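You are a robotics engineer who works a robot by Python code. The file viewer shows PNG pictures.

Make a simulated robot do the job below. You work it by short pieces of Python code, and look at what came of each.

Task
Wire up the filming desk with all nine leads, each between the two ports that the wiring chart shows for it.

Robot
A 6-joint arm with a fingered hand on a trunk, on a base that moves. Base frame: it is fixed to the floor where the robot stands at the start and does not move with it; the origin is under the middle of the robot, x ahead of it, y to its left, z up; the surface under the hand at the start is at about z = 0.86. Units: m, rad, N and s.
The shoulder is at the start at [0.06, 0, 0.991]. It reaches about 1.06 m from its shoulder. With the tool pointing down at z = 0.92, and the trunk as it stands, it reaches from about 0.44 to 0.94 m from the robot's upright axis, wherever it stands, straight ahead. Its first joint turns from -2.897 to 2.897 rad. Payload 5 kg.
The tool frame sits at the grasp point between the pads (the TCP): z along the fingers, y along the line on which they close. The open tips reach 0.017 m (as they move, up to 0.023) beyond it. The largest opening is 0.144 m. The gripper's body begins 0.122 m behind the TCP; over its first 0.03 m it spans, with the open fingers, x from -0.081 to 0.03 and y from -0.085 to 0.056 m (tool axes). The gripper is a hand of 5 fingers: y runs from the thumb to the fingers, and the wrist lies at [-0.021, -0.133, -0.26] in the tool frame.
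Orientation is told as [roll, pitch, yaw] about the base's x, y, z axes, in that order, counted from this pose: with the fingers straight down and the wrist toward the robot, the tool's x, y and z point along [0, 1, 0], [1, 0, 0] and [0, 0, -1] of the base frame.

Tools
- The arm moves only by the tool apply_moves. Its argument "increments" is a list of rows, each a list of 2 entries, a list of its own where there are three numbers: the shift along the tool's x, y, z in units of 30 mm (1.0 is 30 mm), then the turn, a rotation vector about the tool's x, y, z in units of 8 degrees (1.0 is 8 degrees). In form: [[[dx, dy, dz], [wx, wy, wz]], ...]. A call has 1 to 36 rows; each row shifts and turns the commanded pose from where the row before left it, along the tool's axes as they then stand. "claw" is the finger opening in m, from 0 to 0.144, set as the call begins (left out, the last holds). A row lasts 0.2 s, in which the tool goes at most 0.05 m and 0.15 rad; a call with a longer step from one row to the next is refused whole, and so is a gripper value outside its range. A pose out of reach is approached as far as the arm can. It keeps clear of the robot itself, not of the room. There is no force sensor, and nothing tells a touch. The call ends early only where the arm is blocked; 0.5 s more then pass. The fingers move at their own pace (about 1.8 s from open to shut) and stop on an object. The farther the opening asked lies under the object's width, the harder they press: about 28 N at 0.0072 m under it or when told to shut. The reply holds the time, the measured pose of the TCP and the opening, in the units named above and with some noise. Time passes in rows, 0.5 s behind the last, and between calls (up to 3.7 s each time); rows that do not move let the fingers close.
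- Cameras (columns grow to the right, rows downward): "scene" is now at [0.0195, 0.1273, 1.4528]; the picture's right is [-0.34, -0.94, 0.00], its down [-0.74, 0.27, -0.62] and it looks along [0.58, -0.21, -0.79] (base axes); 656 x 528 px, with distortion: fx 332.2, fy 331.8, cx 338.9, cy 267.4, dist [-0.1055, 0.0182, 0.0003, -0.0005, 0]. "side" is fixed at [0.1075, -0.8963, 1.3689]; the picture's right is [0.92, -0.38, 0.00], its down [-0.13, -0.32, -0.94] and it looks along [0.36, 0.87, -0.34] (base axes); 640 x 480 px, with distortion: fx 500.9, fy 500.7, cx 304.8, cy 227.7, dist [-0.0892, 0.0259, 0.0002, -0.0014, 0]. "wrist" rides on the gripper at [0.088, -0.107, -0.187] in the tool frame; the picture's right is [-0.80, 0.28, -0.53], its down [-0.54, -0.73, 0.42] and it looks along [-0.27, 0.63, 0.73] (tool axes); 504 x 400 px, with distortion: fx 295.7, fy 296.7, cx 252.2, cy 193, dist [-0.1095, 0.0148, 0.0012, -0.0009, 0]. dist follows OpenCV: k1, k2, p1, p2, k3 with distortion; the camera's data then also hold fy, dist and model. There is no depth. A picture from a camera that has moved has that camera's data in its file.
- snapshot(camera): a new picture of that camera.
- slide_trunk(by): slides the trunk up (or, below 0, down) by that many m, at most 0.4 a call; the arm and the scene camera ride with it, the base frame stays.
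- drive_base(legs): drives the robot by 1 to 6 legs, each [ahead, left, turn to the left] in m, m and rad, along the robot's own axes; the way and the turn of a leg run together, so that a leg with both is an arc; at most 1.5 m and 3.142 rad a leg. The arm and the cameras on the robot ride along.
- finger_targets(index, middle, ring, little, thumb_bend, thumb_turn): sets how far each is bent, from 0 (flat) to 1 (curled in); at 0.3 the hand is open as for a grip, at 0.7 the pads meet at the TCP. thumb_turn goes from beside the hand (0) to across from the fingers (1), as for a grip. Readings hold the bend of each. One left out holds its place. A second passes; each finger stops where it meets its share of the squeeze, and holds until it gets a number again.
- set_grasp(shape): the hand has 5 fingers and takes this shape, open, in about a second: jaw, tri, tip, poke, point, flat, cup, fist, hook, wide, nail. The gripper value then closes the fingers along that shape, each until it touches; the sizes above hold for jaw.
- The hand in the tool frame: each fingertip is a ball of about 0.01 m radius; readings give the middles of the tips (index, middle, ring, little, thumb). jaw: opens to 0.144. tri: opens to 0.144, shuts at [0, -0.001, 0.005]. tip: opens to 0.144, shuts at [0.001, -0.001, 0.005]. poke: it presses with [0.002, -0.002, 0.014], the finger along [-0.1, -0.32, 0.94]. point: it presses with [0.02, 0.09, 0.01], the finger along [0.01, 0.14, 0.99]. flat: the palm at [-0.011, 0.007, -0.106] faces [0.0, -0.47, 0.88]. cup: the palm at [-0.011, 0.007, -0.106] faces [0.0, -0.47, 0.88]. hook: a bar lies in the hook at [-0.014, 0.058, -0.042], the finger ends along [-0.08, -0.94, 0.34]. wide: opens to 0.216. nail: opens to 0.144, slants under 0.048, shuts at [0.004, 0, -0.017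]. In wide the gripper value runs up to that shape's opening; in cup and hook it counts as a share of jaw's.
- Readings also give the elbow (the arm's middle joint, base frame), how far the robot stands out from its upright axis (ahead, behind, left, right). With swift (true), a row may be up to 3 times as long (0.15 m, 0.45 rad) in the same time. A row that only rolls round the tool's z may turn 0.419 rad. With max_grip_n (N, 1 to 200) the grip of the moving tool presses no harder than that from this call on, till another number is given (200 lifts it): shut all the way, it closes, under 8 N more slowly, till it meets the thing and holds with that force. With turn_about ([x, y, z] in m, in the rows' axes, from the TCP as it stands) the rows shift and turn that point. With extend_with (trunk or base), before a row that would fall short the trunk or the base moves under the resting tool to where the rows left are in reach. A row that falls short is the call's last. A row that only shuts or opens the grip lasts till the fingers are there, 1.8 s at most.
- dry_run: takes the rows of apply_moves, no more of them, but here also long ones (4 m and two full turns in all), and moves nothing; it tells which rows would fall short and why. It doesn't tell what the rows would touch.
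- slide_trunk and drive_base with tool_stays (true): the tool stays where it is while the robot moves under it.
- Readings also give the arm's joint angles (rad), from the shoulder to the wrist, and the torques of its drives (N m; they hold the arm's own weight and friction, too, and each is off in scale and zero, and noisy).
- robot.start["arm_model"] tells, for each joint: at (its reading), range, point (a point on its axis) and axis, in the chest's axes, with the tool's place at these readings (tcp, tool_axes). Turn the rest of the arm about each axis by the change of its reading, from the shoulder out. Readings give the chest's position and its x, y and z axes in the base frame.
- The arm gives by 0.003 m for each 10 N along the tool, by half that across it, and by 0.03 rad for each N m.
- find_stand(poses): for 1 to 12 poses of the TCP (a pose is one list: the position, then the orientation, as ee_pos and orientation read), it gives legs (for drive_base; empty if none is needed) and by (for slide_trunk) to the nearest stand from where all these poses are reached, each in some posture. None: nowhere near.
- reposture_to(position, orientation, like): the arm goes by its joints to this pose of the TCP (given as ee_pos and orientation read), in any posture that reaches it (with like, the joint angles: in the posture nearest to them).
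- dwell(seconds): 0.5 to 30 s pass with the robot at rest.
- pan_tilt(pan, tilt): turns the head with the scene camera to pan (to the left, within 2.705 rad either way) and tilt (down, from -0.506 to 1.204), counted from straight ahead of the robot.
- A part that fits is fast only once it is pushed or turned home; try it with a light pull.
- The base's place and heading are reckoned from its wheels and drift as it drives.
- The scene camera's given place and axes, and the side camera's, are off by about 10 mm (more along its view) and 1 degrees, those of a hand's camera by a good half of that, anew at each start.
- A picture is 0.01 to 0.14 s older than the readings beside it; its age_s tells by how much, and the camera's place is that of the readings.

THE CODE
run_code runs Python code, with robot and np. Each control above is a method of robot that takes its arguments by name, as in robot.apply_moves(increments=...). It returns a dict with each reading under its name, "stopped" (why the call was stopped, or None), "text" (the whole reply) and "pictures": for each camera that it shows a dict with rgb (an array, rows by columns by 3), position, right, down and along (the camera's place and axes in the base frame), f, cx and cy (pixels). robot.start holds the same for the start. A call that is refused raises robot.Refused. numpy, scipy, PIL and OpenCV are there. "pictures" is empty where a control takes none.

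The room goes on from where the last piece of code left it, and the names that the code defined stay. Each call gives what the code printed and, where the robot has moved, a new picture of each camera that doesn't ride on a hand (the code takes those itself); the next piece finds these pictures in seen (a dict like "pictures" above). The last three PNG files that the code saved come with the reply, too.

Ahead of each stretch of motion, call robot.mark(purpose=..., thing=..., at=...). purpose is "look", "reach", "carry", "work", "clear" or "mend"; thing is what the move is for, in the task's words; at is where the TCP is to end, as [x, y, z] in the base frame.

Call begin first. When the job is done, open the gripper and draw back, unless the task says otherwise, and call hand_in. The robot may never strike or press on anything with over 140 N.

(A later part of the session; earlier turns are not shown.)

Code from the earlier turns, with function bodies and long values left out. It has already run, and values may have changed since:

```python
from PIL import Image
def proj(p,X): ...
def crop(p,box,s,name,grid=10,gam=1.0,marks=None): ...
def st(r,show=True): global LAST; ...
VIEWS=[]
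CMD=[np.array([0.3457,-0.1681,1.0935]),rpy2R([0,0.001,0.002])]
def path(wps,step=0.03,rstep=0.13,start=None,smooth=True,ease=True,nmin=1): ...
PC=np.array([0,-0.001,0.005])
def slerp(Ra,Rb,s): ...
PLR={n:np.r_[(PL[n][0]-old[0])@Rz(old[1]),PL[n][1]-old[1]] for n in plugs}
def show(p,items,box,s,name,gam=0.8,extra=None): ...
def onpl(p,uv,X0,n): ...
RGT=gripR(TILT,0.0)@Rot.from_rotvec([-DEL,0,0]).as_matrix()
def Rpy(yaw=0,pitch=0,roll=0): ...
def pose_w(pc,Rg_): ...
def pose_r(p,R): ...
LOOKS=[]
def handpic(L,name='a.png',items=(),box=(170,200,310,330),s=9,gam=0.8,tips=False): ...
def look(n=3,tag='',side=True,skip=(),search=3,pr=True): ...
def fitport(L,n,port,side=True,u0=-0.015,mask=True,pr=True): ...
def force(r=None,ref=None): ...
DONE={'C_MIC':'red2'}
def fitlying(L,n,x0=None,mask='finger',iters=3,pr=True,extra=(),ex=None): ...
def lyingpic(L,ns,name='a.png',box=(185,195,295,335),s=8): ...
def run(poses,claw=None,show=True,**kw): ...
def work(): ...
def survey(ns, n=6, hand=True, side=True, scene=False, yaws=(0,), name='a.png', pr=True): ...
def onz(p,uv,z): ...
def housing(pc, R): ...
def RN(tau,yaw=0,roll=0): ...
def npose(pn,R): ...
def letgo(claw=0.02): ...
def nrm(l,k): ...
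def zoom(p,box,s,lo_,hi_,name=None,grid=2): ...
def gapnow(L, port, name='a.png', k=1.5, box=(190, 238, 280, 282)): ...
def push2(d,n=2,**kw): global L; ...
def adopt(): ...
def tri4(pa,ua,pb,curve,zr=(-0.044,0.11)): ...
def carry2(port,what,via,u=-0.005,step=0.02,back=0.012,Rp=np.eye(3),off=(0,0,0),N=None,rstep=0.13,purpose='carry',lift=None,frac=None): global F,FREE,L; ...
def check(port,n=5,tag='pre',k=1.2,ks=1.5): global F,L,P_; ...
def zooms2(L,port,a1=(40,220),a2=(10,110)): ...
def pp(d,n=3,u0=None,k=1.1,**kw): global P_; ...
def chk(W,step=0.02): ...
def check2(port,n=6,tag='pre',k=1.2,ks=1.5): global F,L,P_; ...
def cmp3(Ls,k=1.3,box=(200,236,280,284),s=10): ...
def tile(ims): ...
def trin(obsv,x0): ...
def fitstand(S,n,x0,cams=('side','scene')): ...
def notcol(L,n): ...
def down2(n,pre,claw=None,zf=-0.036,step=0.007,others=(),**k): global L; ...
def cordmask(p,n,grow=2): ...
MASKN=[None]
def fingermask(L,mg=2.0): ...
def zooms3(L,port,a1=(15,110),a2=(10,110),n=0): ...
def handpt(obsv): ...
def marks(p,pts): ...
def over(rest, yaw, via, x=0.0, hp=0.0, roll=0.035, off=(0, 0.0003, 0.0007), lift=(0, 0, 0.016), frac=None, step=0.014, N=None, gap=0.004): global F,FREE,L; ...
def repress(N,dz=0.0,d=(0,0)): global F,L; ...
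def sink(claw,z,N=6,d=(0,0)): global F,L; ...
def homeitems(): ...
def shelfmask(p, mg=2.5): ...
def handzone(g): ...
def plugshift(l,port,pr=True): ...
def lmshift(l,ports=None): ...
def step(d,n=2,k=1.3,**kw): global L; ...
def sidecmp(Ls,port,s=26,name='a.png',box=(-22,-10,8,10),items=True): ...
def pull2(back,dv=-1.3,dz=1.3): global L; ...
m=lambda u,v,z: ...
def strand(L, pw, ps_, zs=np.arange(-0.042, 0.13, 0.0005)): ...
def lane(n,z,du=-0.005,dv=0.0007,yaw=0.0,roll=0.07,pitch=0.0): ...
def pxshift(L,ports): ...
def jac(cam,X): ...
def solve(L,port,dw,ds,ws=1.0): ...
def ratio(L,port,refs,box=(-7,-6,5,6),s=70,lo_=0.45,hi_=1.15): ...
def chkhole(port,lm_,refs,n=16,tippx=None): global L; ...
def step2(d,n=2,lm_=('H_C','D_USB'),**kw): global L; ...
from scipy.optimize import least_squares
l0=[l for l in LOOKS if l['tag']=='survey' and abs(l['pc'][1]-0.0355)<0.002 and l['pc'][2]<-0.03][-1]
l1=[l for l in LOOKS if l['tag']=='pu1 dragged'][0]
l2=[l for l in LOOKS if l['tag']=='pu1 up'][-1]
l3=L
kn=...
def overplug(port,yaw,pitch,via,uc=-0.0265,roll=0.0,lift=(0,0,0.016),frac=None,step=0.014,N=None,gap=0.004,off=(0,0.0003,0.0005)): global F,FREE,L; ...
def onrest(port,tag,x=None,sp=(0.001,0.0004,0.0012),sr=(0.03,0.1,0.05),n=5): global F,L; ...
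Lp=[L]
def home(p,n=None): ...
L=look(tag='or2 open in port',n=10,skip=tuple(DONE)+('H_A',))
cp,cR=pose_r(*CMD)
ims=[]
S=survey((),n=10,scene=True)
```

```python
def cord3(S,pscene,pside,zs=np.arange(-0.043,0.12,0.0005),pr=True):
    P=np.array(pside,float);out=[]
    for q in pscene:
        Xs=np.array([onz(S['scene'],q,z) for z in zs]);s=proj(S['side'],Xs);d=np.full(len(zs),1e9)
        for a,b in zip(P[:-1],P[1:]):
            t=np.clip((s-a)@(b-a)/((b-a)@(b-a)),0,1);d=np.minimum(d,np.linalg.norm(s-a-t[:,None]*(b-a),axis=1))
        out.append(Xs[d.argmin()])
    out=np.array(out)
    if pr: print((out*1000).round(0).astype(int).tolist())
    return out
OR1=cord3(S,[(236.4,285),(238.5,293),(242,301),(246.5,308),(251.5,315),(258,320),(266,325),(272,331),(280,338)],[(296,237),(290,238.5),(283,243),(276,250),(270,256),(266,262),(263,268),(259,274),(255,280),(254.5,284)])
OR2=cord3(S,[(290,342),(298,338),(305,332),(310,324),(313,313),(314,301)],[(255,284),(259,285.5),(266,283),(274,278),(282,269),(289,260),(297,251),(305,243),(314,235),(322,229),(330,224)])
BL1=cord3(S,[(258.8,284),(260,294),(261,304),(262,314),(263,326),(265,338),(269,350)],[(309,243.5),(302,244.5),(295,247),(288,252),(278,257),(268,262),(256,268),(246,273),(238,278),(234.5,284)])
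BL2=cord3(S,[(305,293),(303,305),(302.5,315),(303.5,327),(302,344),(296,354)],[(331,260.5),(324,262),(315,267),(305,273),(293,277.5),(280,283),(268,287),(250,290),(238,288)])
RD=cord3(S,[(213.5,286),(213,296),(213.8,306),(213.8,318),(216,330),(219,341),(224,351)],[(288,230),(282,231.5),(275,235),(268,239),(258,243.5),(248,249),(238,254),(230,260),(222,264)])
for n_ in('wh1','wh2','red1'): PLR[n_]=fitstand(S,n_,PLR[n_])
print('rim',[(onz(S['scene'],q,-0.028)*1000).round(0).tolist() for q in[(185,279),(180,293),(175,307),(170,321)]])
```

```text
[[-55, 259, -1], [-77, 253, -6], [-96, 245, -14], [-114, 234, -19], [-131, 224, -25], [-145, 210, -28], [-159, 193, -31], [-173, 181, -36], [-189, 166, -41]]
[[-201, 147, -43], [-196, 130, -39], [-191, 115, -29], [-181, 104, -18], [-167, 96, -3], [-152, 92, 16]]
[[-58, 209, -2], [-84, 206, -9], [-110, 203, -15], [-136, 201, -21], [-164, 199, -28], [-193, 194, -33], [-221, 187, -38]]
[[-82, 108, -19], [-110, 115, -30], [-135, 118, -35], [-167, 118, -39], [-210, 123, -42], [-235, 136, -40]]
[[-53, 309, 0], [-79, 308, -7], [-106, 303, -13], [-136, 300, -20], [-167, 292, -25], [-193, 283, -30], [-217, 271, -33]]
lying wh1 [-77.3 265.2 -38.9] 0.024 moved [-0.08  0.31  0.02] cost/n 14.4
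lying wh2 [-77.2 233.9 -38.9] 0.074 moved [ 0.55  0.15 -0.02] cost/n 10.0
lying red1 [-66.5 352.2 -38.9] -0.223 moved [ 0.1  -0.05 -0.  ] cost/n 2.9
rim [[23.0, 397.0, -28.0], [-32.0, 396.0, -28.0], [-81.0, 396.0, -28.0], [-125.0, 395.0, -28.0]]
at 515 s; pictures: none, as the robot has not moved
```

```python
def tritool(obs,x0):
    def w(l,x): return l['pc']+l['R']@RGT@(x/1000-PC)
    r=least_squares(lambda x:np.concatenate([proj(l[c],w(l,x))[0]-np.array(q) for l,c,q in obs]),np.array(x0,float));J=r.jac;sd=np.sqrt(np.diag(np.linalg.inv(J.T@J)))
    return r.x.round(0),np.abs(r.fun).max().round(1),sd.round(0)
pip={'index':[(326,279),(311,275),(314,258),(321,224)],'middle':[(314,290),(305,286),(307.5,268),(315,235)],'ring':[(303,293),(290.5,290),(294,273.5),(302,241)],'little':[(293,291),(278,290.5),(280,274),(287,242)]}
nl=[LOOKS[i] for i in(186,187,189)]
pipn={'middle':[(407,340),(397,342),(419,354)],'ring':[(393,344),(385,343),(404,357)],'little':[(376,343),(371,341),(388,357)]}
for k,v in pip.items():
    o=[(l,'side',q) for l,q in zip((l0,l1,l2,l3),v)]
    print(k,'PIP tip shape',tritool(o,[0,50,-50]))
    if k in pipn: print('   with nail looks',tritool(o+[(l,'side',q) for l,q in zip(nl,pipn[k])],[0,50,-50]))
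mcpn={'index':[(418,294),(411,296),(431,307)],'middle':[(407,306),(402,308),(423,320)],'ring':[(391,314),(386,315),(406,326)],'little':[(374,319),(371,319),(389,333)]}
for k,v in kn.items(): print(k,'MCP',tritool([(l,'side',q) for l,q in zip((l0,l1,l2,l3),v)]+[(l,'side',q) for l,q in zip(nl,mcpn[k])],[0,40,-110]))
print('index PIP nail',tritool([(l,'side',q) for l,q in zip(nl,[(424,332),(415,334),(436,345)])]+[(nl[1],'cam',(297,172))],[5,68,-50]))
print('index DIP nail',tritool([(nl[0],'side',(413,344)),(nl[1],'side',(407,345)),(nl[2],'side',(423,357)),(nl[1],'cam',(275,199))],[3,44,-21]))
```

```text
index PIP tip shape (array([  6.,  47., -48.]), np.float64(1.4), array([1., 7., 4.]))
middle PIP tip shape (array([-18.,  76., -60.]), np.float64(2.0), array([1., 6., 4.]))
   with nail looks (array([-22.,  44., -40.]), np.float64(4.2), array([1., 1., 1.]))
ring PIP tip shape (array([-45.,  54., -60.]), np.float64(2.5), array([1., 7., 4.]))
   with nail looks (array([-47.,  35., -49.]), np.float64(2.7), array([1., 1., 1.]))
little PIP tip shape (array([-65.,  27., -66.]), np.float64(1.9), array([1., 7., 4.]))
   with nail looks (array([-67.,  19., -60.]), np.float64(2.0), array([1., 1., 1.]))
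index MCP (array([  17.,   46., -116.]), np.float64(2.4), array([1., 1., 1.]))
middle MCP (array([ -14.,   50., -114.]), np.float64(2.0), array([1., 1., 1.]))
ring MCP (array([ -44.,   41., -116.]), np.float64(1.4), array([1., 1., 1.]))
little MCP (array([ -68.,   28., -117.]), np.float64(0.7), array([1., 1., 1.]))
index PIP nail (array([  4.,  62., -48.]), np.float64(2.8), array([1., 1., 1.]))
index DIP nail (array([ -1.,  48., -20.]), np.float64(5.6), array([1., 1., 1.]))
at 515 s; pictures: none, as the robot has not moved
```

```python
def totool(l,q,x):
    Rt=l['R']@RGT;o=l['pc']-Rt@PC;X=onpl(l['cam'],q,o+Rt@[x/1000,0,0],Rt[:,0]);return ((X-o)@Rt*1000).round(0)
l=LOOKS[191]
print(l['r']['fingertips'][4],proj(l['cam'],l['tips']).round(0))
for nm,q,x in[('tip end',(246,266),3),('crease',(245,286),3),('distal base',(245,303),3),('cap centre',(226,321),13),('cap low',(221,338),13),('white top',(248,324),8),('idx tip end',(262,238),3),('idx DIP',(276,198),3)]: print(nm,totool(l,q,x))
crop(l['cam'],(190,160,330,400),6,'a.png',gam=0.6)
Image.fromarray(np.vstack([zoom(S['side'],(200,222,300,256),16,20,200,None,grid=5),zoom(S['scene'],(140,270,240,325),16,20,220,None,grid=5)])).save('b.png')
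```

```text
[0.0026, -0.0243, -0.018] [[263. 228.]
 [246. 281.]]
tip end [  3. -10. -11.]
crease [  3. -28. -20.]
distal base [  3. -42. -28.]
cap centre [ 13. -58. -32.]
cap low [ 13. -68. -33.]
white top [  8. -59. -49.]
idx tip end [  3.  10. -22.]
idx DIP [  3.  50. -23.]
at 515 s; pictures: a.png, b.png
```

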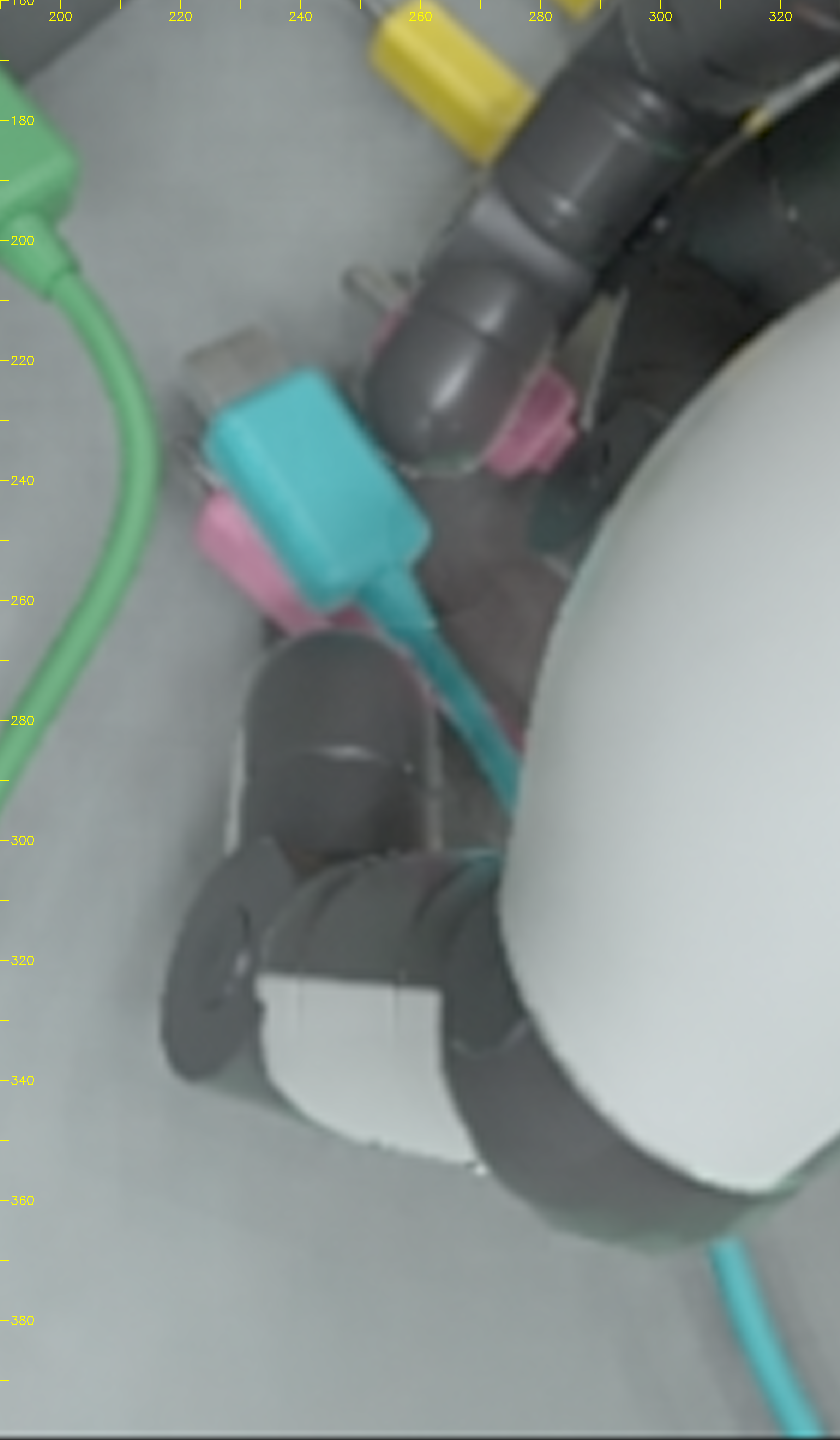

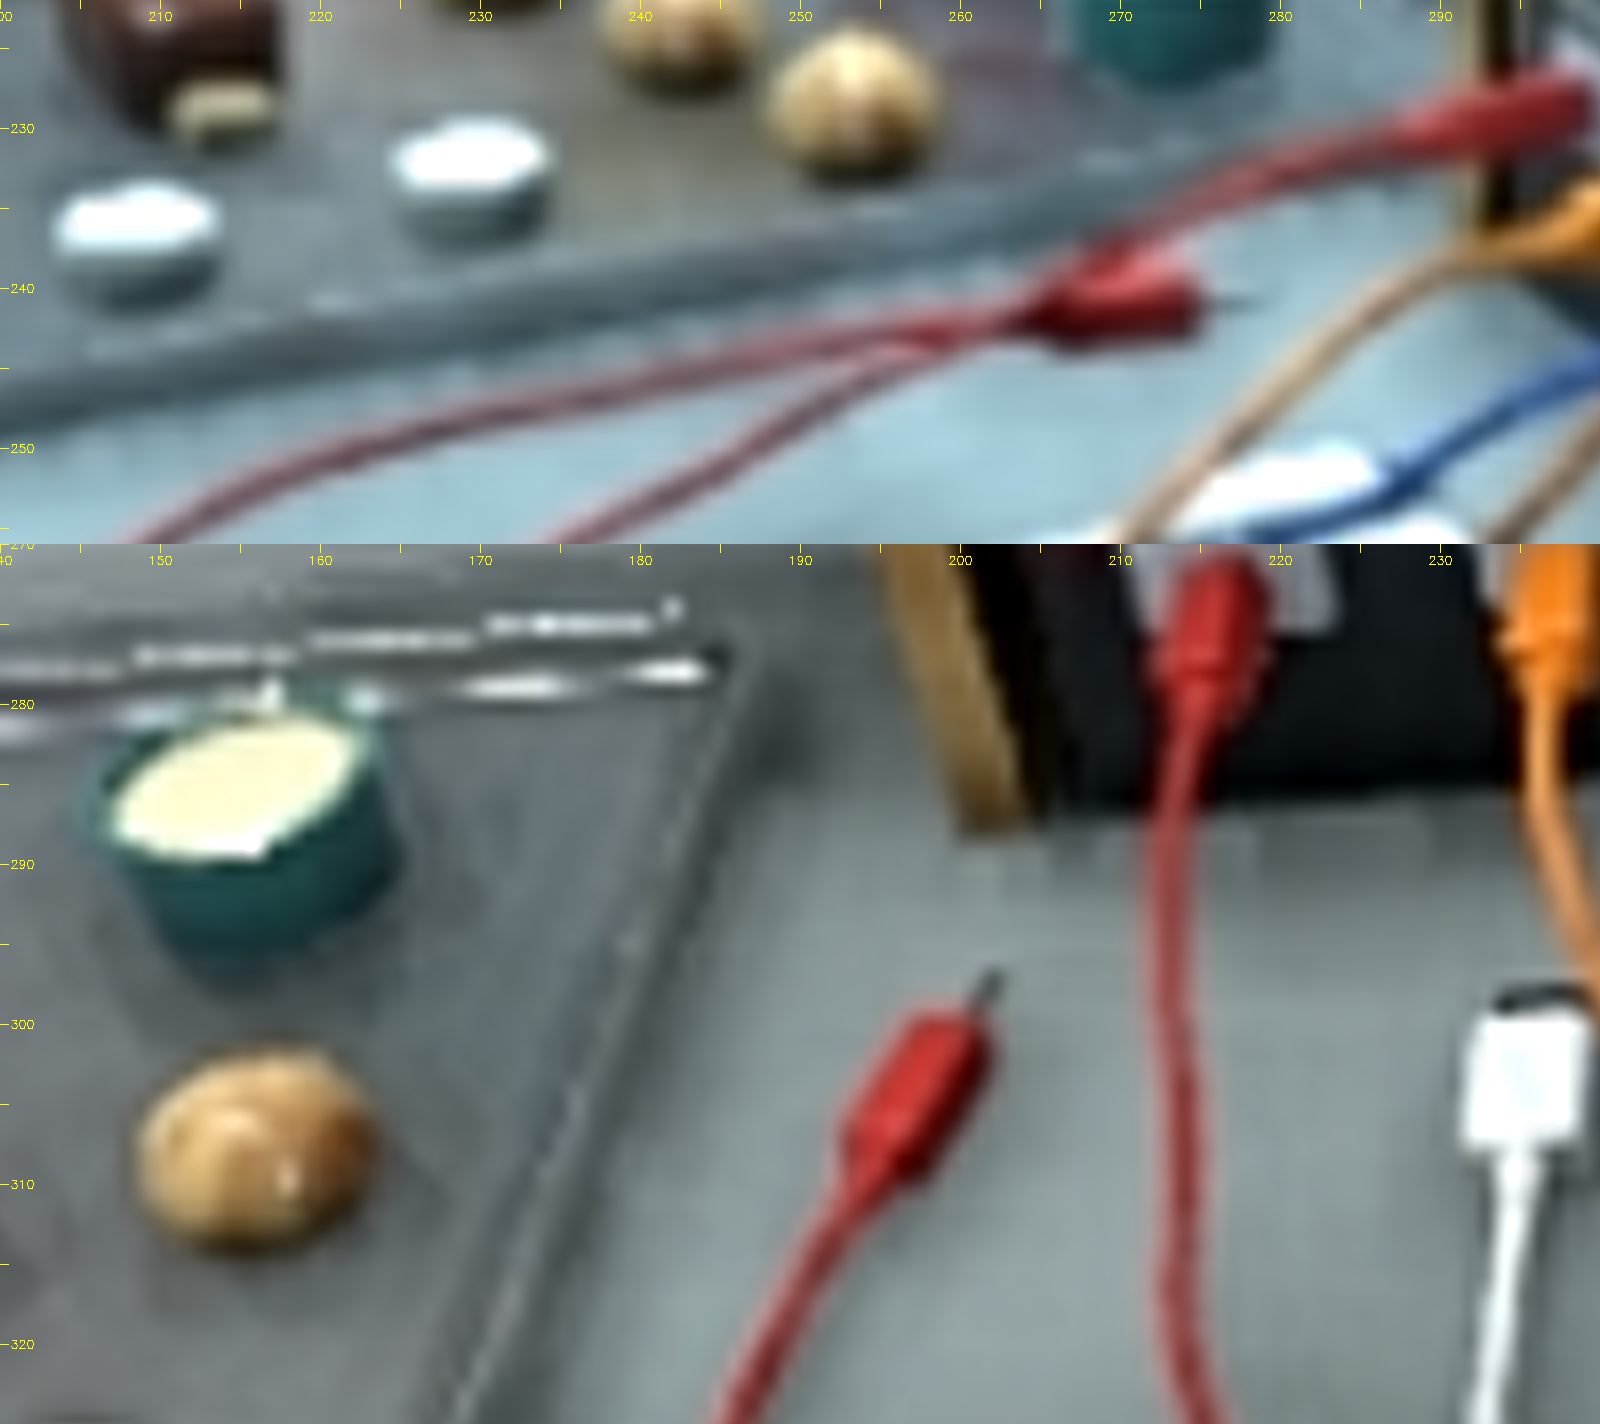

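```python
cp,cR=letgo(0.021)
R1=Rpy(-0.13,-0.07,0.01)
robot.mark(purpose='mend',thing='blue plug in switcher IN (levered out 1 mm): reach to press it home again',at=pose_w(m(-20,100,0),R1)[0].tolist())
W=[(cp+[-0.010,0,0.013],cR),(cp+[-0.024,0.004,0.021],cR),(m(-58,106,120),Rpy(0,-0.02,0.02)),(m(-62,140,100),Rpy(-0.05,-0.03,0.02)),(m(-56,146,66),Rpy(-0.08,-0.04,0.02))];print(chk(W))
ps=path([pose_w(*w) for w in W],step=0.018);run(ps,claw=0.029,show=False);FREE=LAST
L=look(tag='after H_A',n=10,skip=tuple(DONE));print(list(VIEWS[L['i']]['ob']))
def gaps(L,ports):
    out={}
    for p in ports:
        MASKN[0]=DONE[p]
        try: out[p]=fitport(L,DONE[p],p,u0=-0.014,side=False,mask=False)['gap']
        except Exception as ex: print(p,'not seen')
    MASKN[0]=None;return out
gaps(L,('H_A','H_B','H_C','D_USB','W_IN','W_DC','W_OUT','W_USB'))
show(nrm(L,1.2),[home(p) for p in('H_A','H_C','H_B','D_USB','W_OUT','W_USB','W_AUD','W_DC','W_IN')],(150,60,310,290),7,'a.png',0.8);0
```

```text
(9, np.float64(82.1))
look after H_A 3 ports; pinch [-56.3 146.1  65.4] ypr [-0.076 -0.041  0.02 ] | vs cmd [-0.3  0.1 -0.6] [ 0.004 -0.001  0.   ] tipdist 50.6
['R_USB', 'H_USB', 'S_IN']
in port H_A gap mm 0.3 ypr [-0.009  0.036 -0.15 ] off [ 0.2 -0.1] cost 63.9
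in port H_B gap mm 0.19 ypr [-0.004 -0.02  -0.034] off [ 0.1 -0.1] cost 22.0
in port H_C gap mm 0.65 ypr [-0.012 -0.036 -0.162] off [ 0.  -0.1] cost 13.9
in port D_USB gap mm 0.06 ypr [-0.001 -0.007 -0.013] off [-0.  0.] cost 24.2
in port W_IN gap mm 1.17 ypr [-0.    -0.065  0.029] off [ 0.2 -0.3] cost 49.4
in port W_DC gap mm 0.52 ypr [ 0.005 -0.029 -0.137] off [ 0. -0.] cost 28.8
in port W_OUT gap mm 0.4 ypr [-0.001 -0.016  0.023] off [-0.  0.] cost 15.3
in port W_USB gap mm -9.35 ypr [ 0.051 -0.039 -0.159] off [0.2 0. ] cost 205.7
at 519 s; pictures: scene, side, a.png
```

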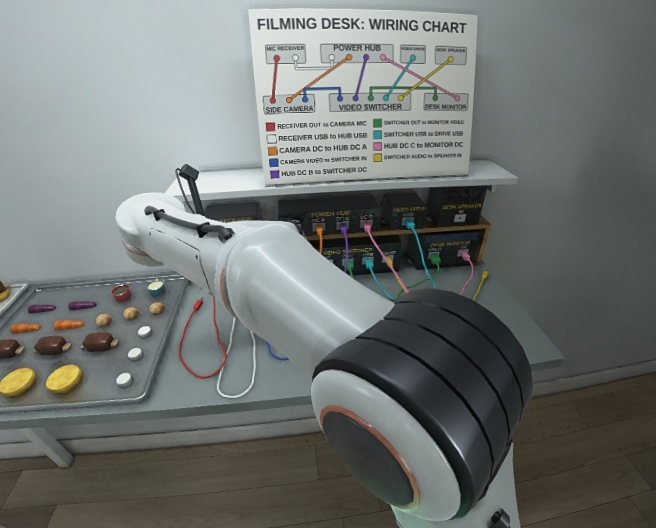

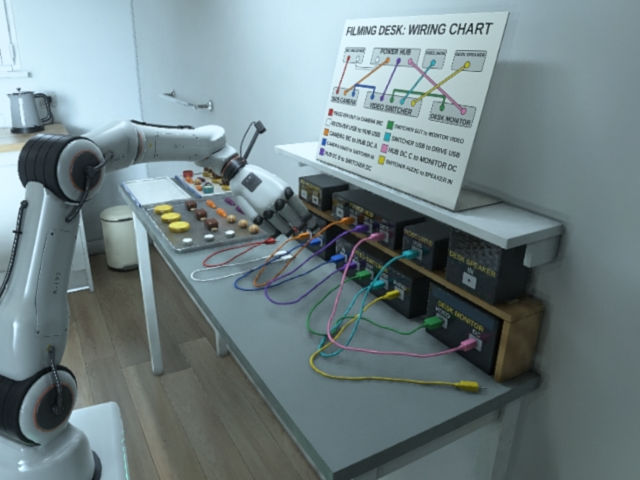

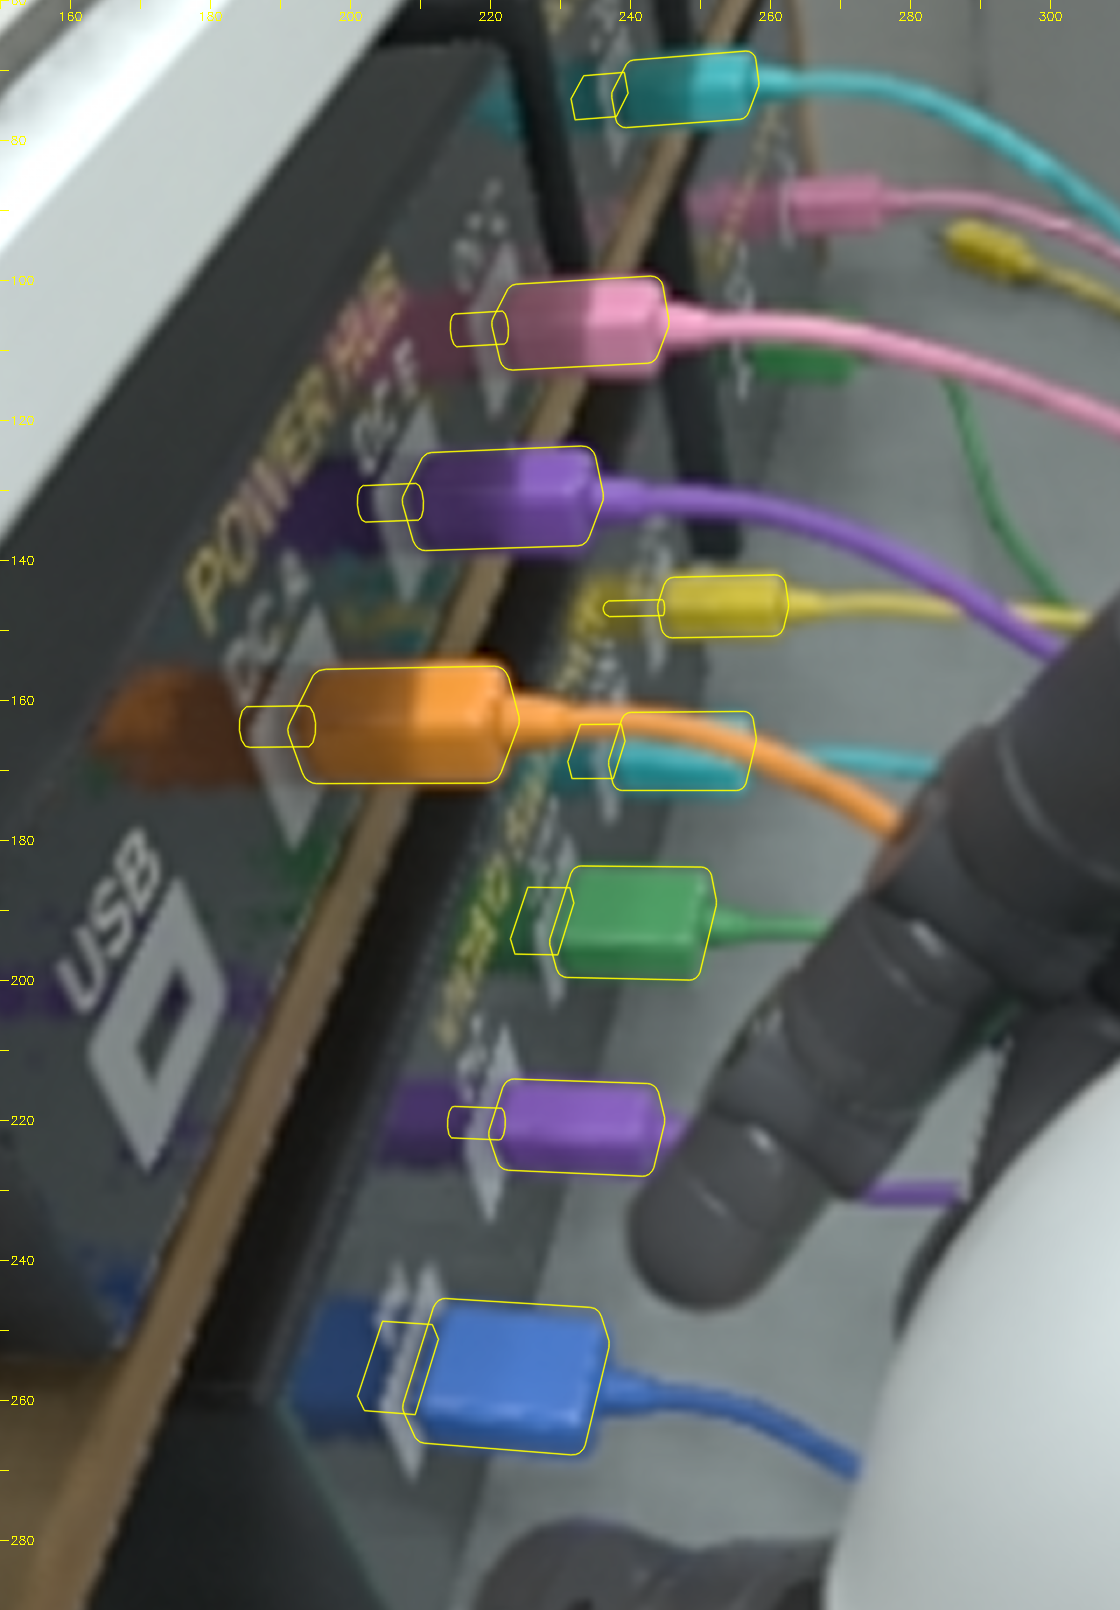

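```python
CUR=('bl2','W_IN');DONE.pop('W_IN')
W=[(m(-46,138,40),Rpy(-0.11,-0.06,0.015)),(m(-30,114,24),R1),(m(-20.5,101,17),R1)];print(chk(W))
ps=path([pose_w(*w) for w in W],step=0.013)+[pose_w(m(-19.7,100.4,z),R1) for z in(12,6,1.5,-0.8)];print(min(housing(*pose_r(*p)) for p in ps))
run(ps,show=False);FREE=LAST
L=look(tag='at W_IN',n=5,skip=tuple(DONE)+('W_IN',));print(force(),(L['tips']*1000).round(1).tolist())
P_=fitport(L,'bl2','W_IN',u0=-0.015,side=False)
handpic(L,'a.png',items=[(P_['c'],P_['R'],'vid')],box=(170,200,310,330),s=7,gam=0.7,tips=True)
b=proj(L['side'],np.array([-0.05,0.1,0.03]))[0]
zoom(L['side'],(b[0]-110,b[1]-80,b[0]+70,b[1]+70),8,0,220,'b.png',grid=20);0
```

```text
(5, np.float64(27.9))
27.0
look at W_IN 1 ports; pinch [-18.8  99.8  -0.3] ypr [-0.127 -0.073  0.014] | vs cmd [ 0.9 -0.6  0.5] [ 0.003 -0.003  0.004] tipdist 51.3
[0. 0. 0.] [[-23.4, 74.3, 0.2], [-14.3, 124.7, -1.9]]
in port W_IN gap mm 1.21 ypr [ 0.031 -0.125  0.11 ] off [ 0.3 -0.5] cost 135.2
at 522 s; pictures: scene, side, a.png, b.png
```

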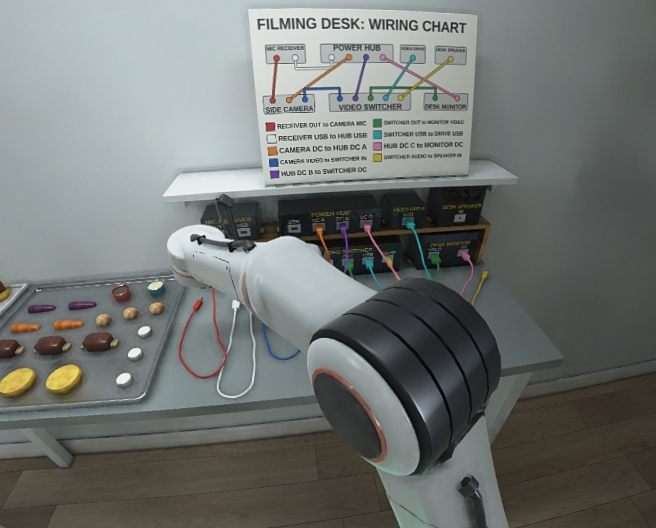

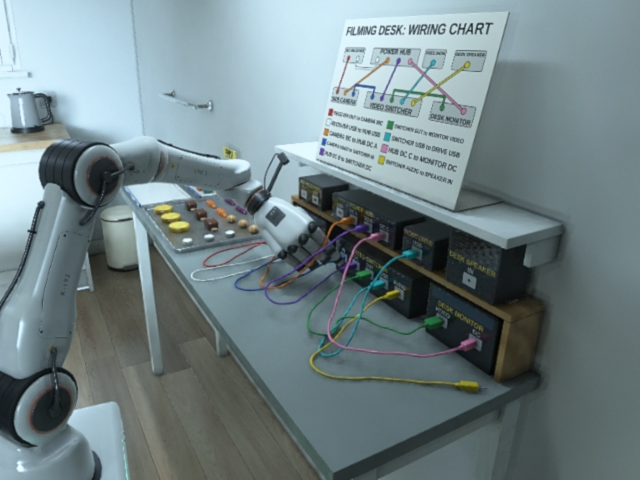

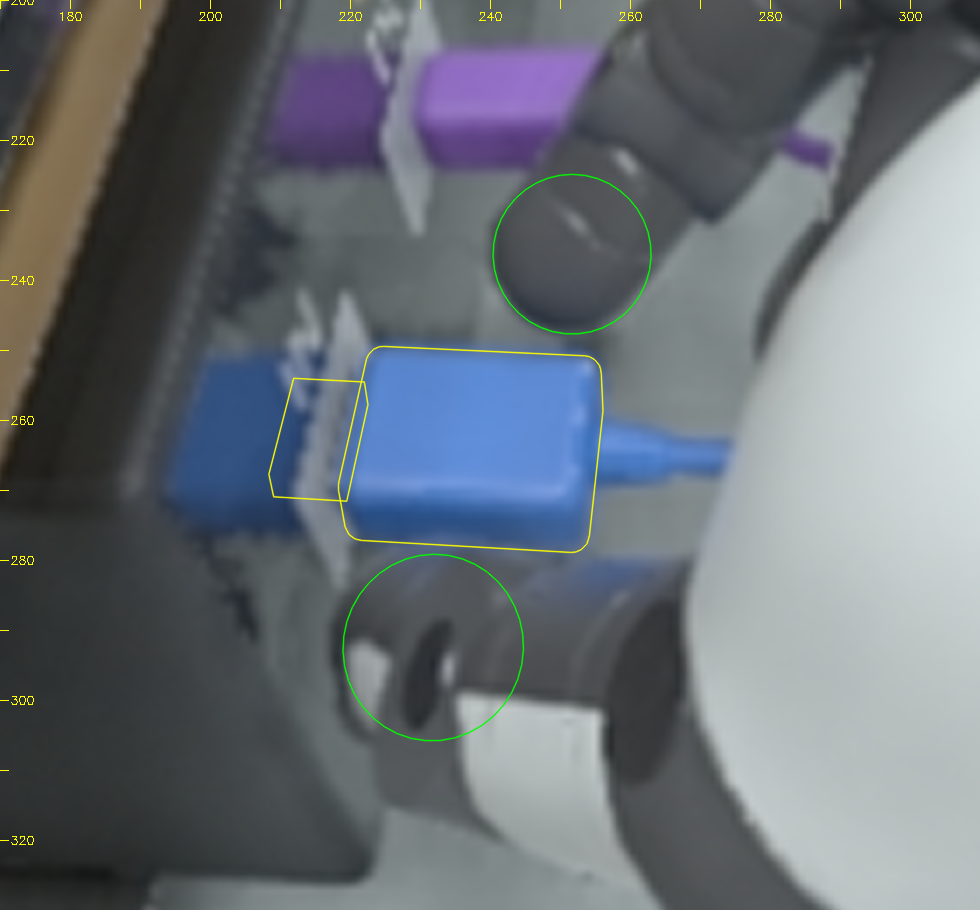

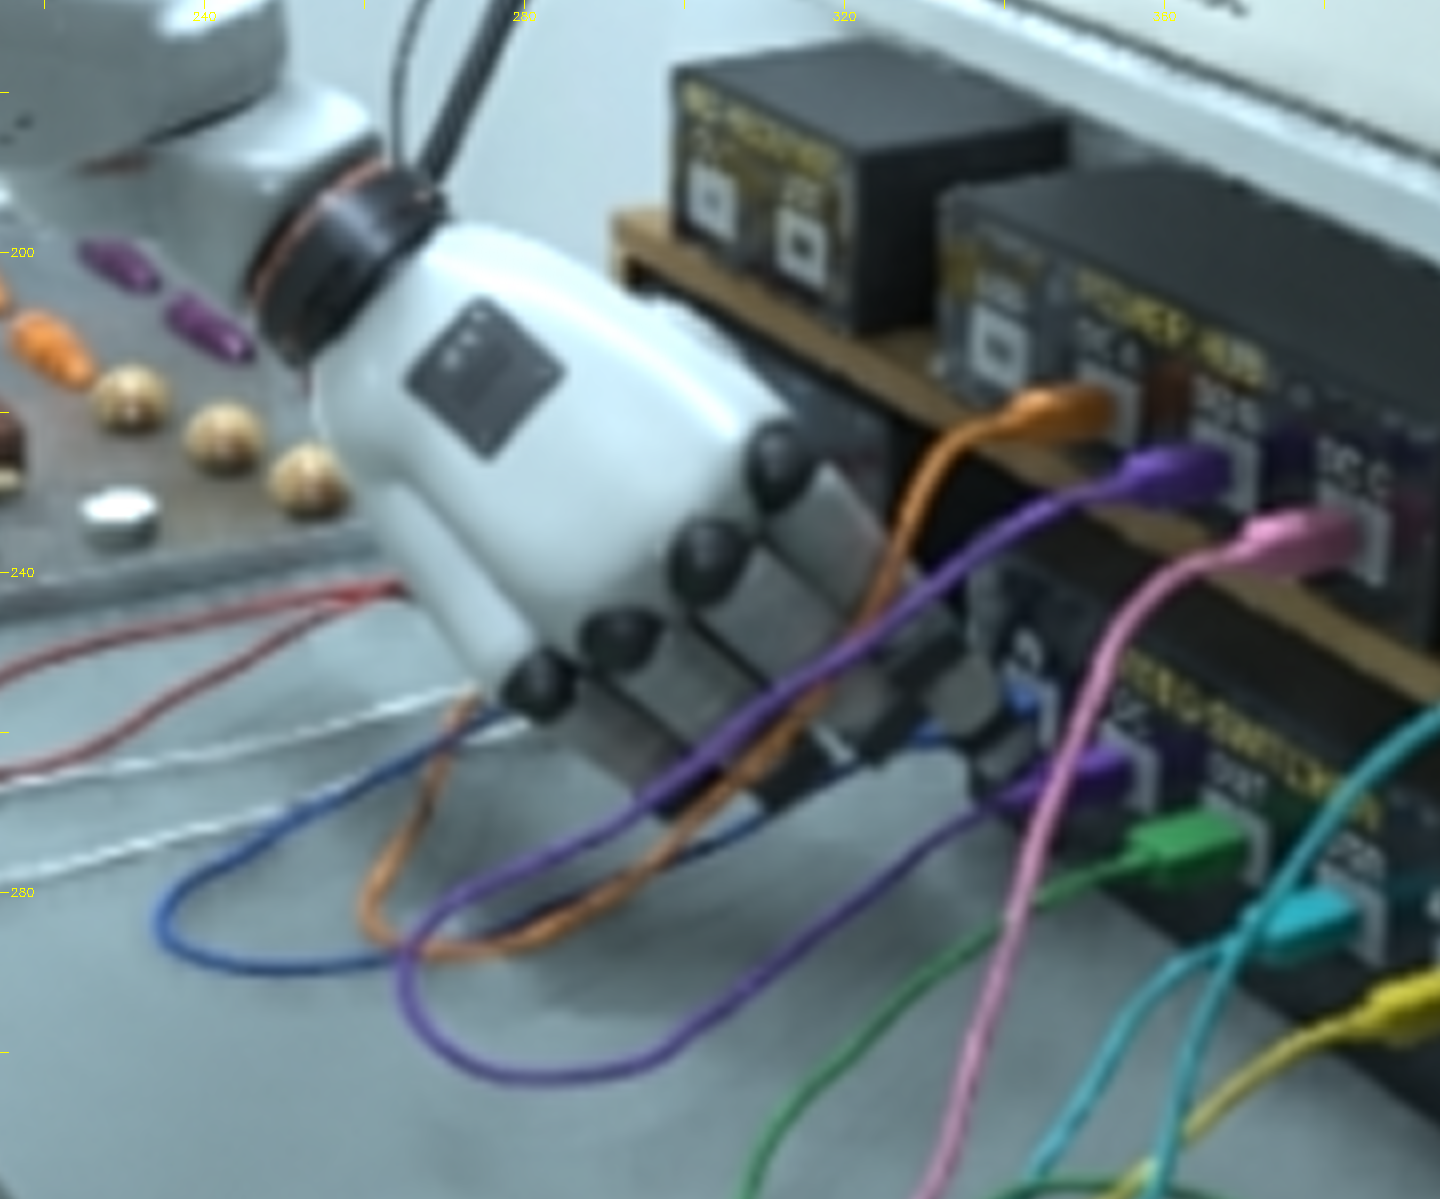

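```python
cp,cR=pose_r(*CMD);R2=Rpy(-0.085,-0.06,0.02)
run([pose_w(cp+[-0.0007,0.0006,0.0002],R2)],claw=0.0,max_grip_n=17,show=False)
work();pp((8.5,0.9,-0.3),n=4,u0=-0.0137)
```

```text
look bl2 push 1 ports; pinch [-16.  101.3   1.1] ypr [-0.086 -0.058  0.022] | vs cmd [-4.1 -0.6  2. ] [-0.001  0.002  0.002] tipdist 35.9
['H_USB'] force [13.8  2.7 -2.9] cmd [-11.9 101.9  -0.9] read [-17.5 102.6   2.2] [0.0007, 0.0176, 0.0059] [-0.0013, -0.0182, 0.0045]
in port W_IN gap mm 0.3 ypr [ 0.014 -0.08   0.05 ] off [ 0.7 -0.6] cost 93.3
[-14.  100.5  -1.7] [[-17.5, 82.7, 1.6], [-14.9, 118.5, -0.0]]
at 524 s; pictures: scene, side, b.png
```

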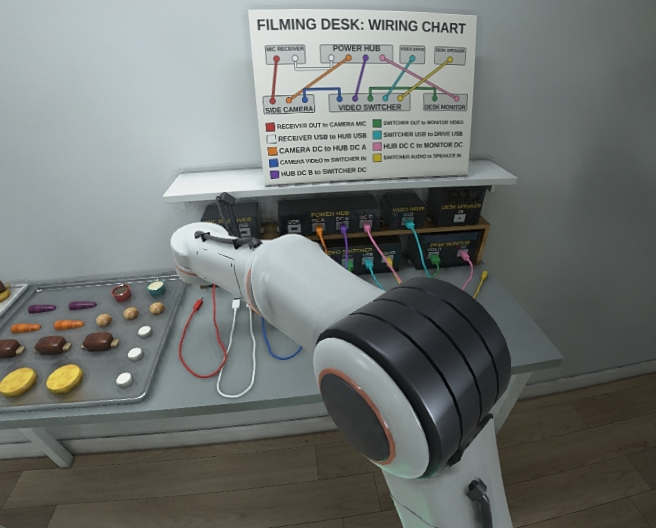

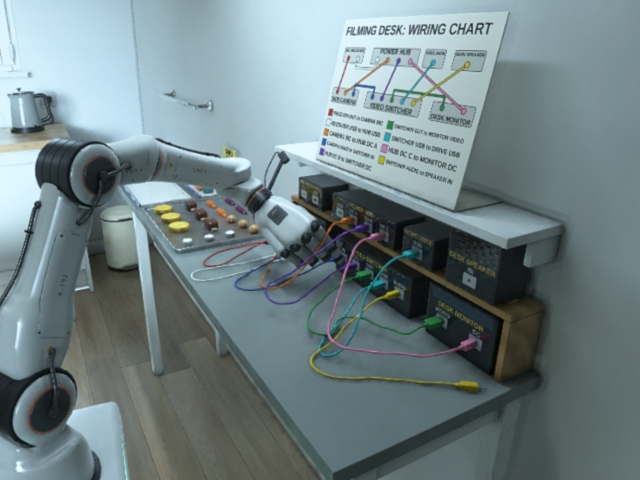

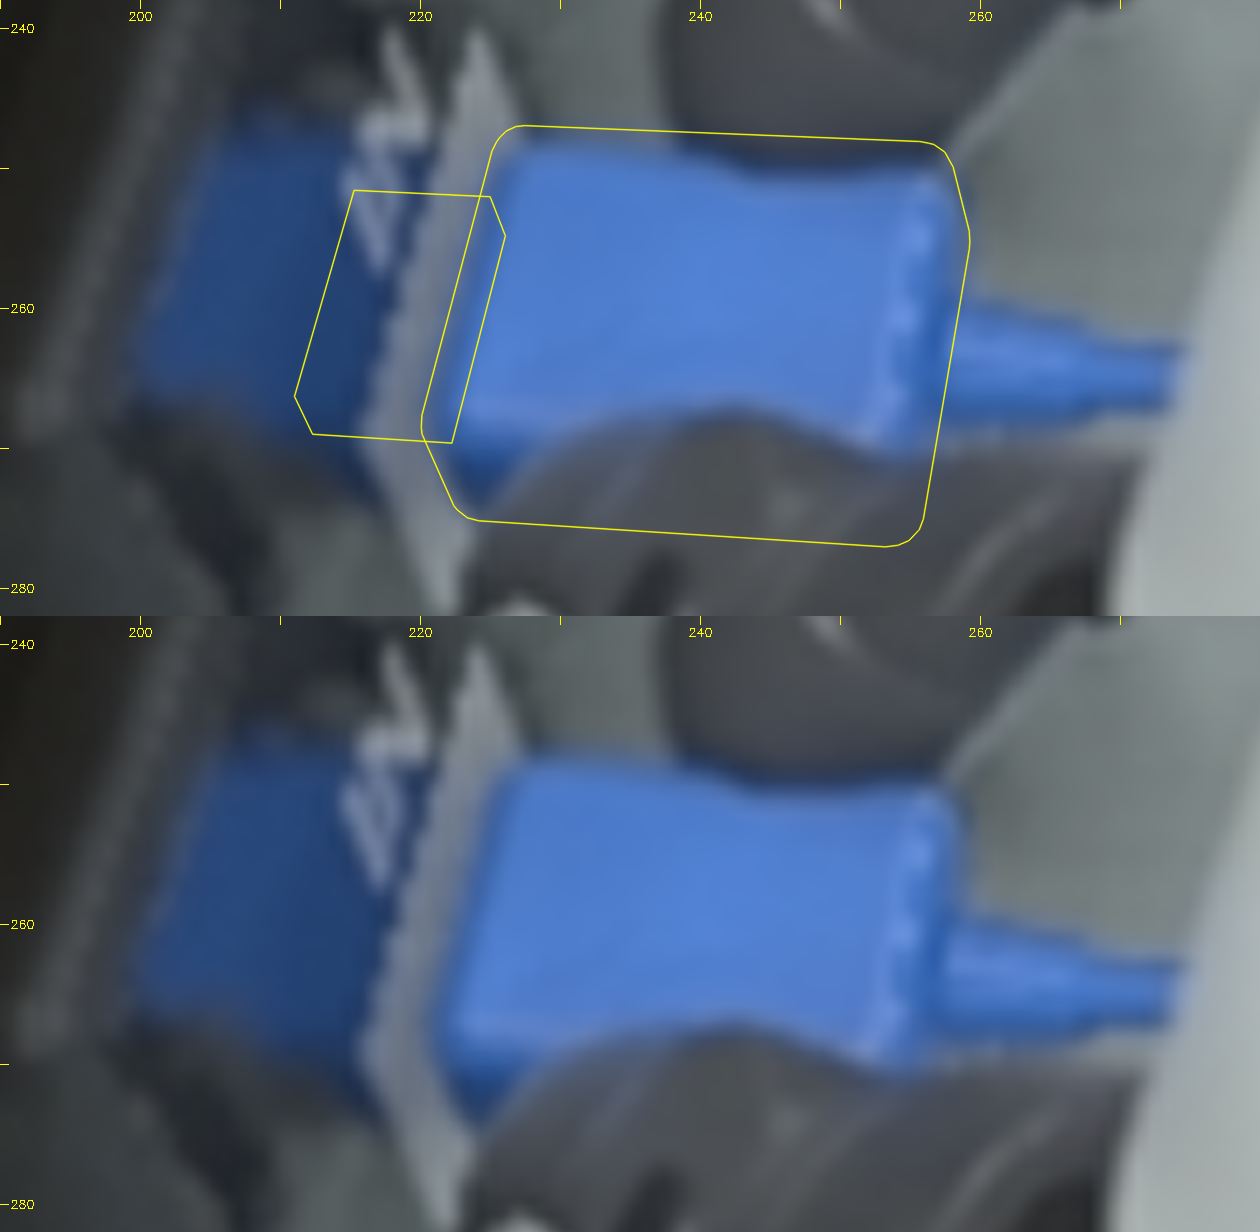

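```python
pp((1.6,0.0,0.2),n=1,u0=-0.0137)
pull2(10,dv=-1.4,dz=0.8)
P_=fitport(L,'bl2','W_IN',u0=-0.014,side=False);gapnow(L,'W_IN','b.png',k=1.1)
for tau in(0.26,):
  for y in(-0.1,0,0.1,0.2):
    print(y,[housing(*npose(m(-82,220,z),RN(tau,y))) for z in(-37,-20,0,15,30,50)])
print([l['tag'] for l in LOOKS[184:187]],LOOKS[185]['pc'],LOOKS[185]['tips'])
```

```text
look bl2 push 1 ports; pinch [-15.6 101.6   1.2] ypr [-0.087 -0.058  0.023] | vs cmd [-5.3 -0.3  1.9] [-0.002  0.002  0.003] tipdist 36.2
['H_USB'] force [15.   2.7 -3.8] cmd [-10.3 101.9  -0.7] read [-17.  103.    2.4] [0.0001, 0.0191, 0.0061] [-0.0021, -0.017, 0.0045]
in port W_IN gap mm 0.27 ypr [ 0.012 -0.079  0.038] off [ 0.7 -0.6] cost 92.4
[-14.  100.6  -1.7] [[-17.6, 81.5, 1.1], [-15.2, 117.6, -0.5]]
look bl2 pull 1 ports; pinch [-17.5 100.5   0.3] ypr [-0.08  -0.062  0.022] | vs cmd [2.8 0.  0.2] [ 0.005 -0.003  0.001] tipdist 35.8
force [-2.9 -0.9 -1.3] cmd [-20.3 100.5   0.1] [0.0012, 0.0185, 0.0059] [0.0, -0.0172, 0.0041]
in port W_IN gap mm 0.17 ypr [ 0.009 -0.082  0.035] off [ 0.7 -0.5] cost 92.2
-0.1 [np.float64(10.6), np.float64(-6.4), np.float64(-9.0), np.float64(-9.0), np.float64(2.2), np.float64(22.2)]
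0 [np.float64(11.0), np.float64(-4.5), np.float64(-5.2), np.float64(-3.7), np.float64(3.5), np.float64(22.7)]
0.1 [np.float64(16.5), np.float64(7.5), np.float64(7.3), np.float64(7.5), np.float64(11.0), np.float64(26.3)]
0.2 [np.float64(26.2), np.float64(20.3), np.float64(19.0), np.float64(18.9), np.float64(21.0), np.float64(32.8)]
['survey', 'te2 nail wide', 'te2 nail hover'] [-0.0923 -0.1813  0.0112] [[-0.0645 -0.2572  0.0122]
 [-0.1201 -0.1066  0.0133]]
at 525 s; pictures: scene, side, b.png
```

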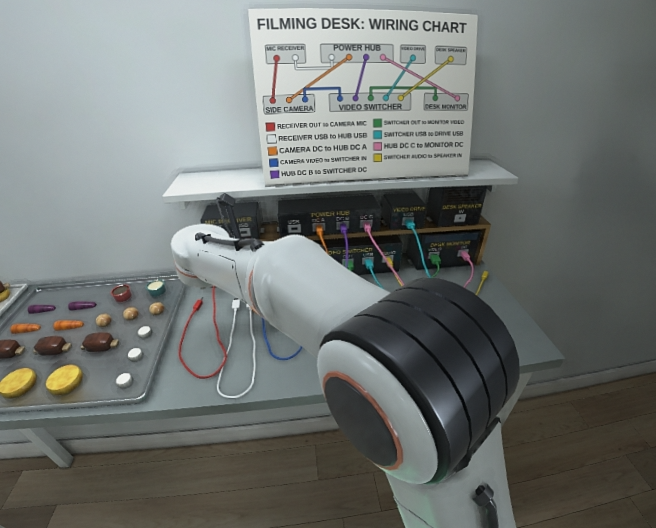

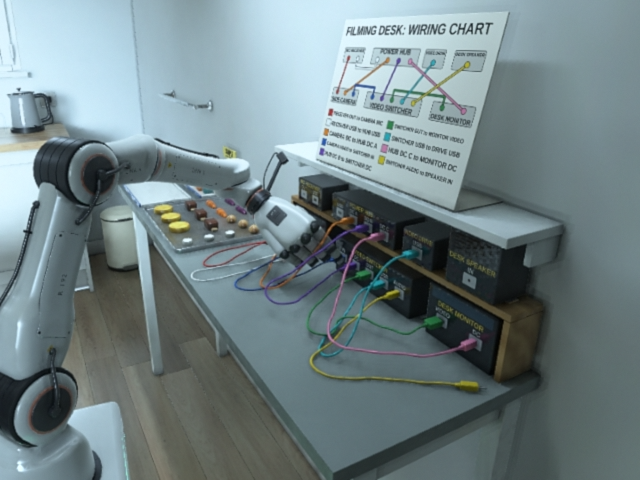

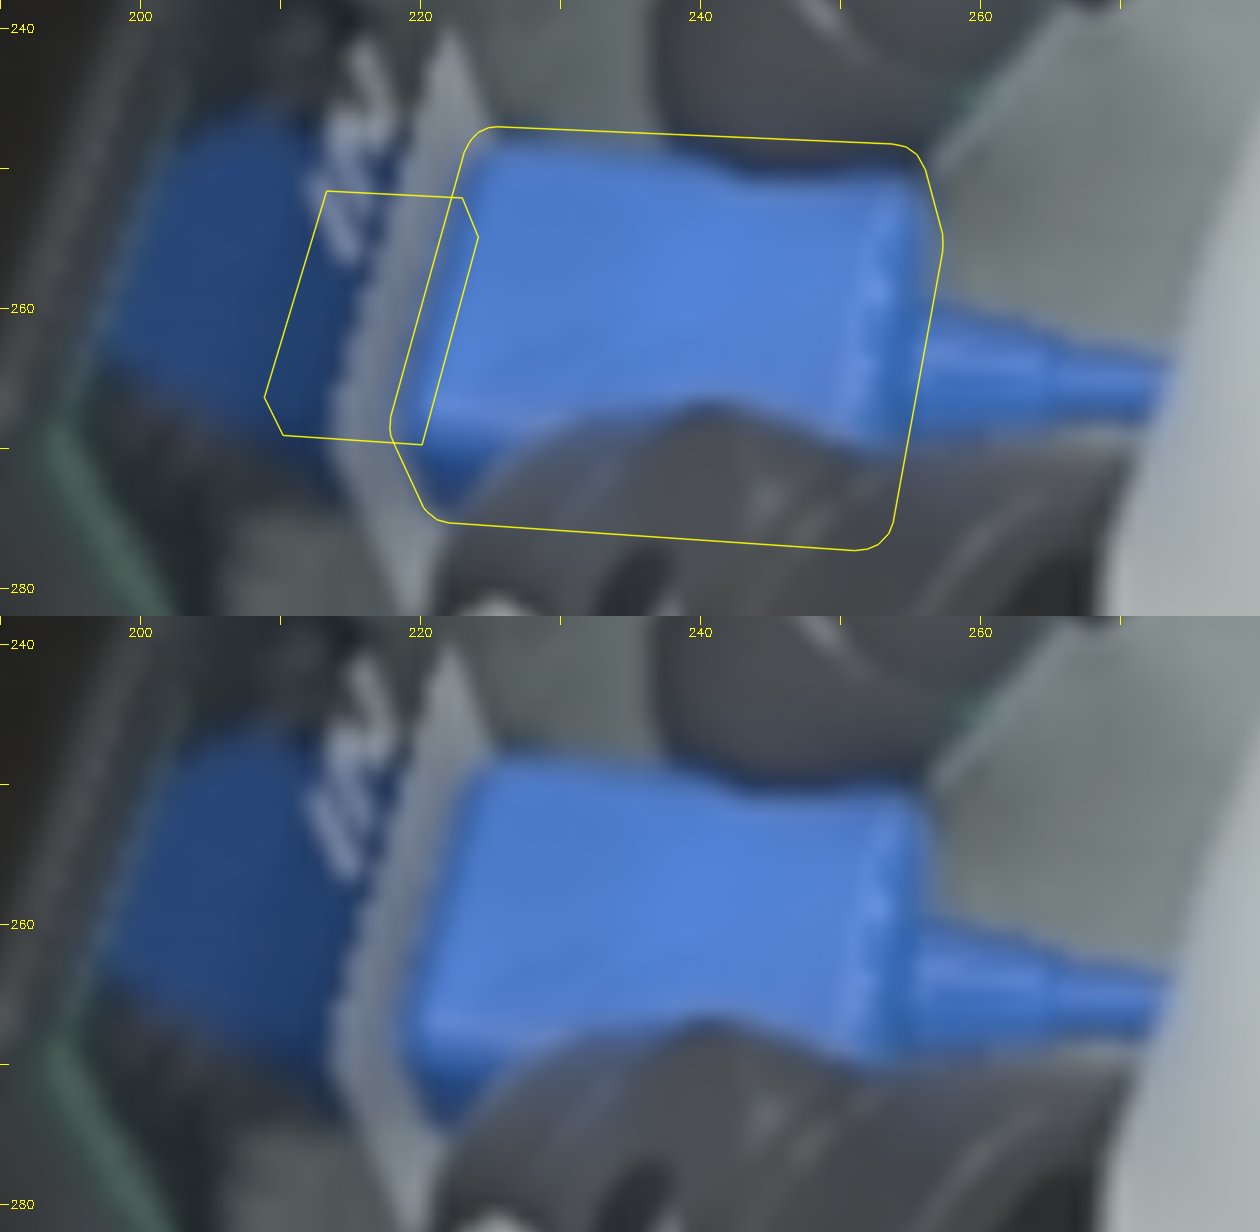

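```python
cp,cR=letgo(0.029);CUR=('wh2','H_USB')
RW=RN(0.26,0.17)
robot.mark(purpose='reach',thing='white USB plug (first part it from its twin)',at=pose_w(m(-80,205,-27),RW)[0].tolist())
W=[(cp+[-0.003,0.001,0.019],cR),(m(-42,135,28),slerp(cR,RW,0.15)),(m(-72,190,34),slerp(cR,RW,0.6)),(m(-86,226,24),RW)];print(chk(W))
ps=path([pose_w(*w) for w in W],step=0.02);hg=min(housing(*pose_r(*p)) for p in ps);print(len(ps),hg);assert hg>5
run(ps,show=False)
st(robot.set_grasp(shape='nail'),False);FREE=LAST
L=look(tag='wh2 nail wide',n=6,skip=tuple(DONE));print((L['tips']*1000).round(1).tolist(),list(VIEWS[L['i']]['ob']))
for n_ in('wh1','wh2'): PLR[n_]=fitlying(L,n_,mask='none')
lyingpic(L,('wh1','wh2'),box=(110,130,350,400),s=5)
b=proj(L['side'],np.array([-0.08,0.22,0.03]))[0]
zoom(L['side'],(b[0]-100,b[1]-100,b[0]+80,b[1]+60),8,0,220,'b.png',grid=20);0
```

```text
(10, np.float64(32.9))
10 32.9
look wh2 nail wide 1 ports; pinch [-86.6 225.8  25. ] ypr [0.23  0.451 0.086] | vs cmd [-0.6 -0.2  1. ] [ 0.002 -0.002  0.002] tipdist 160.8
[[-73.4, 146.6, 25.0], [-101.6, 304.9, 27.2]] ['R_USB']
lying wh1 [-77.8 264.9 -38.9] 0.009 moved [-0.51 -0.28 -0.02] cost/n 4.5
lying wh2 [-78.2 233.8 -38.9] 0.107 moved [-1.02 -0.06  0.03] cost/n 5.4
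at 529 s; pictures: scene, side, a.png, b.png
```

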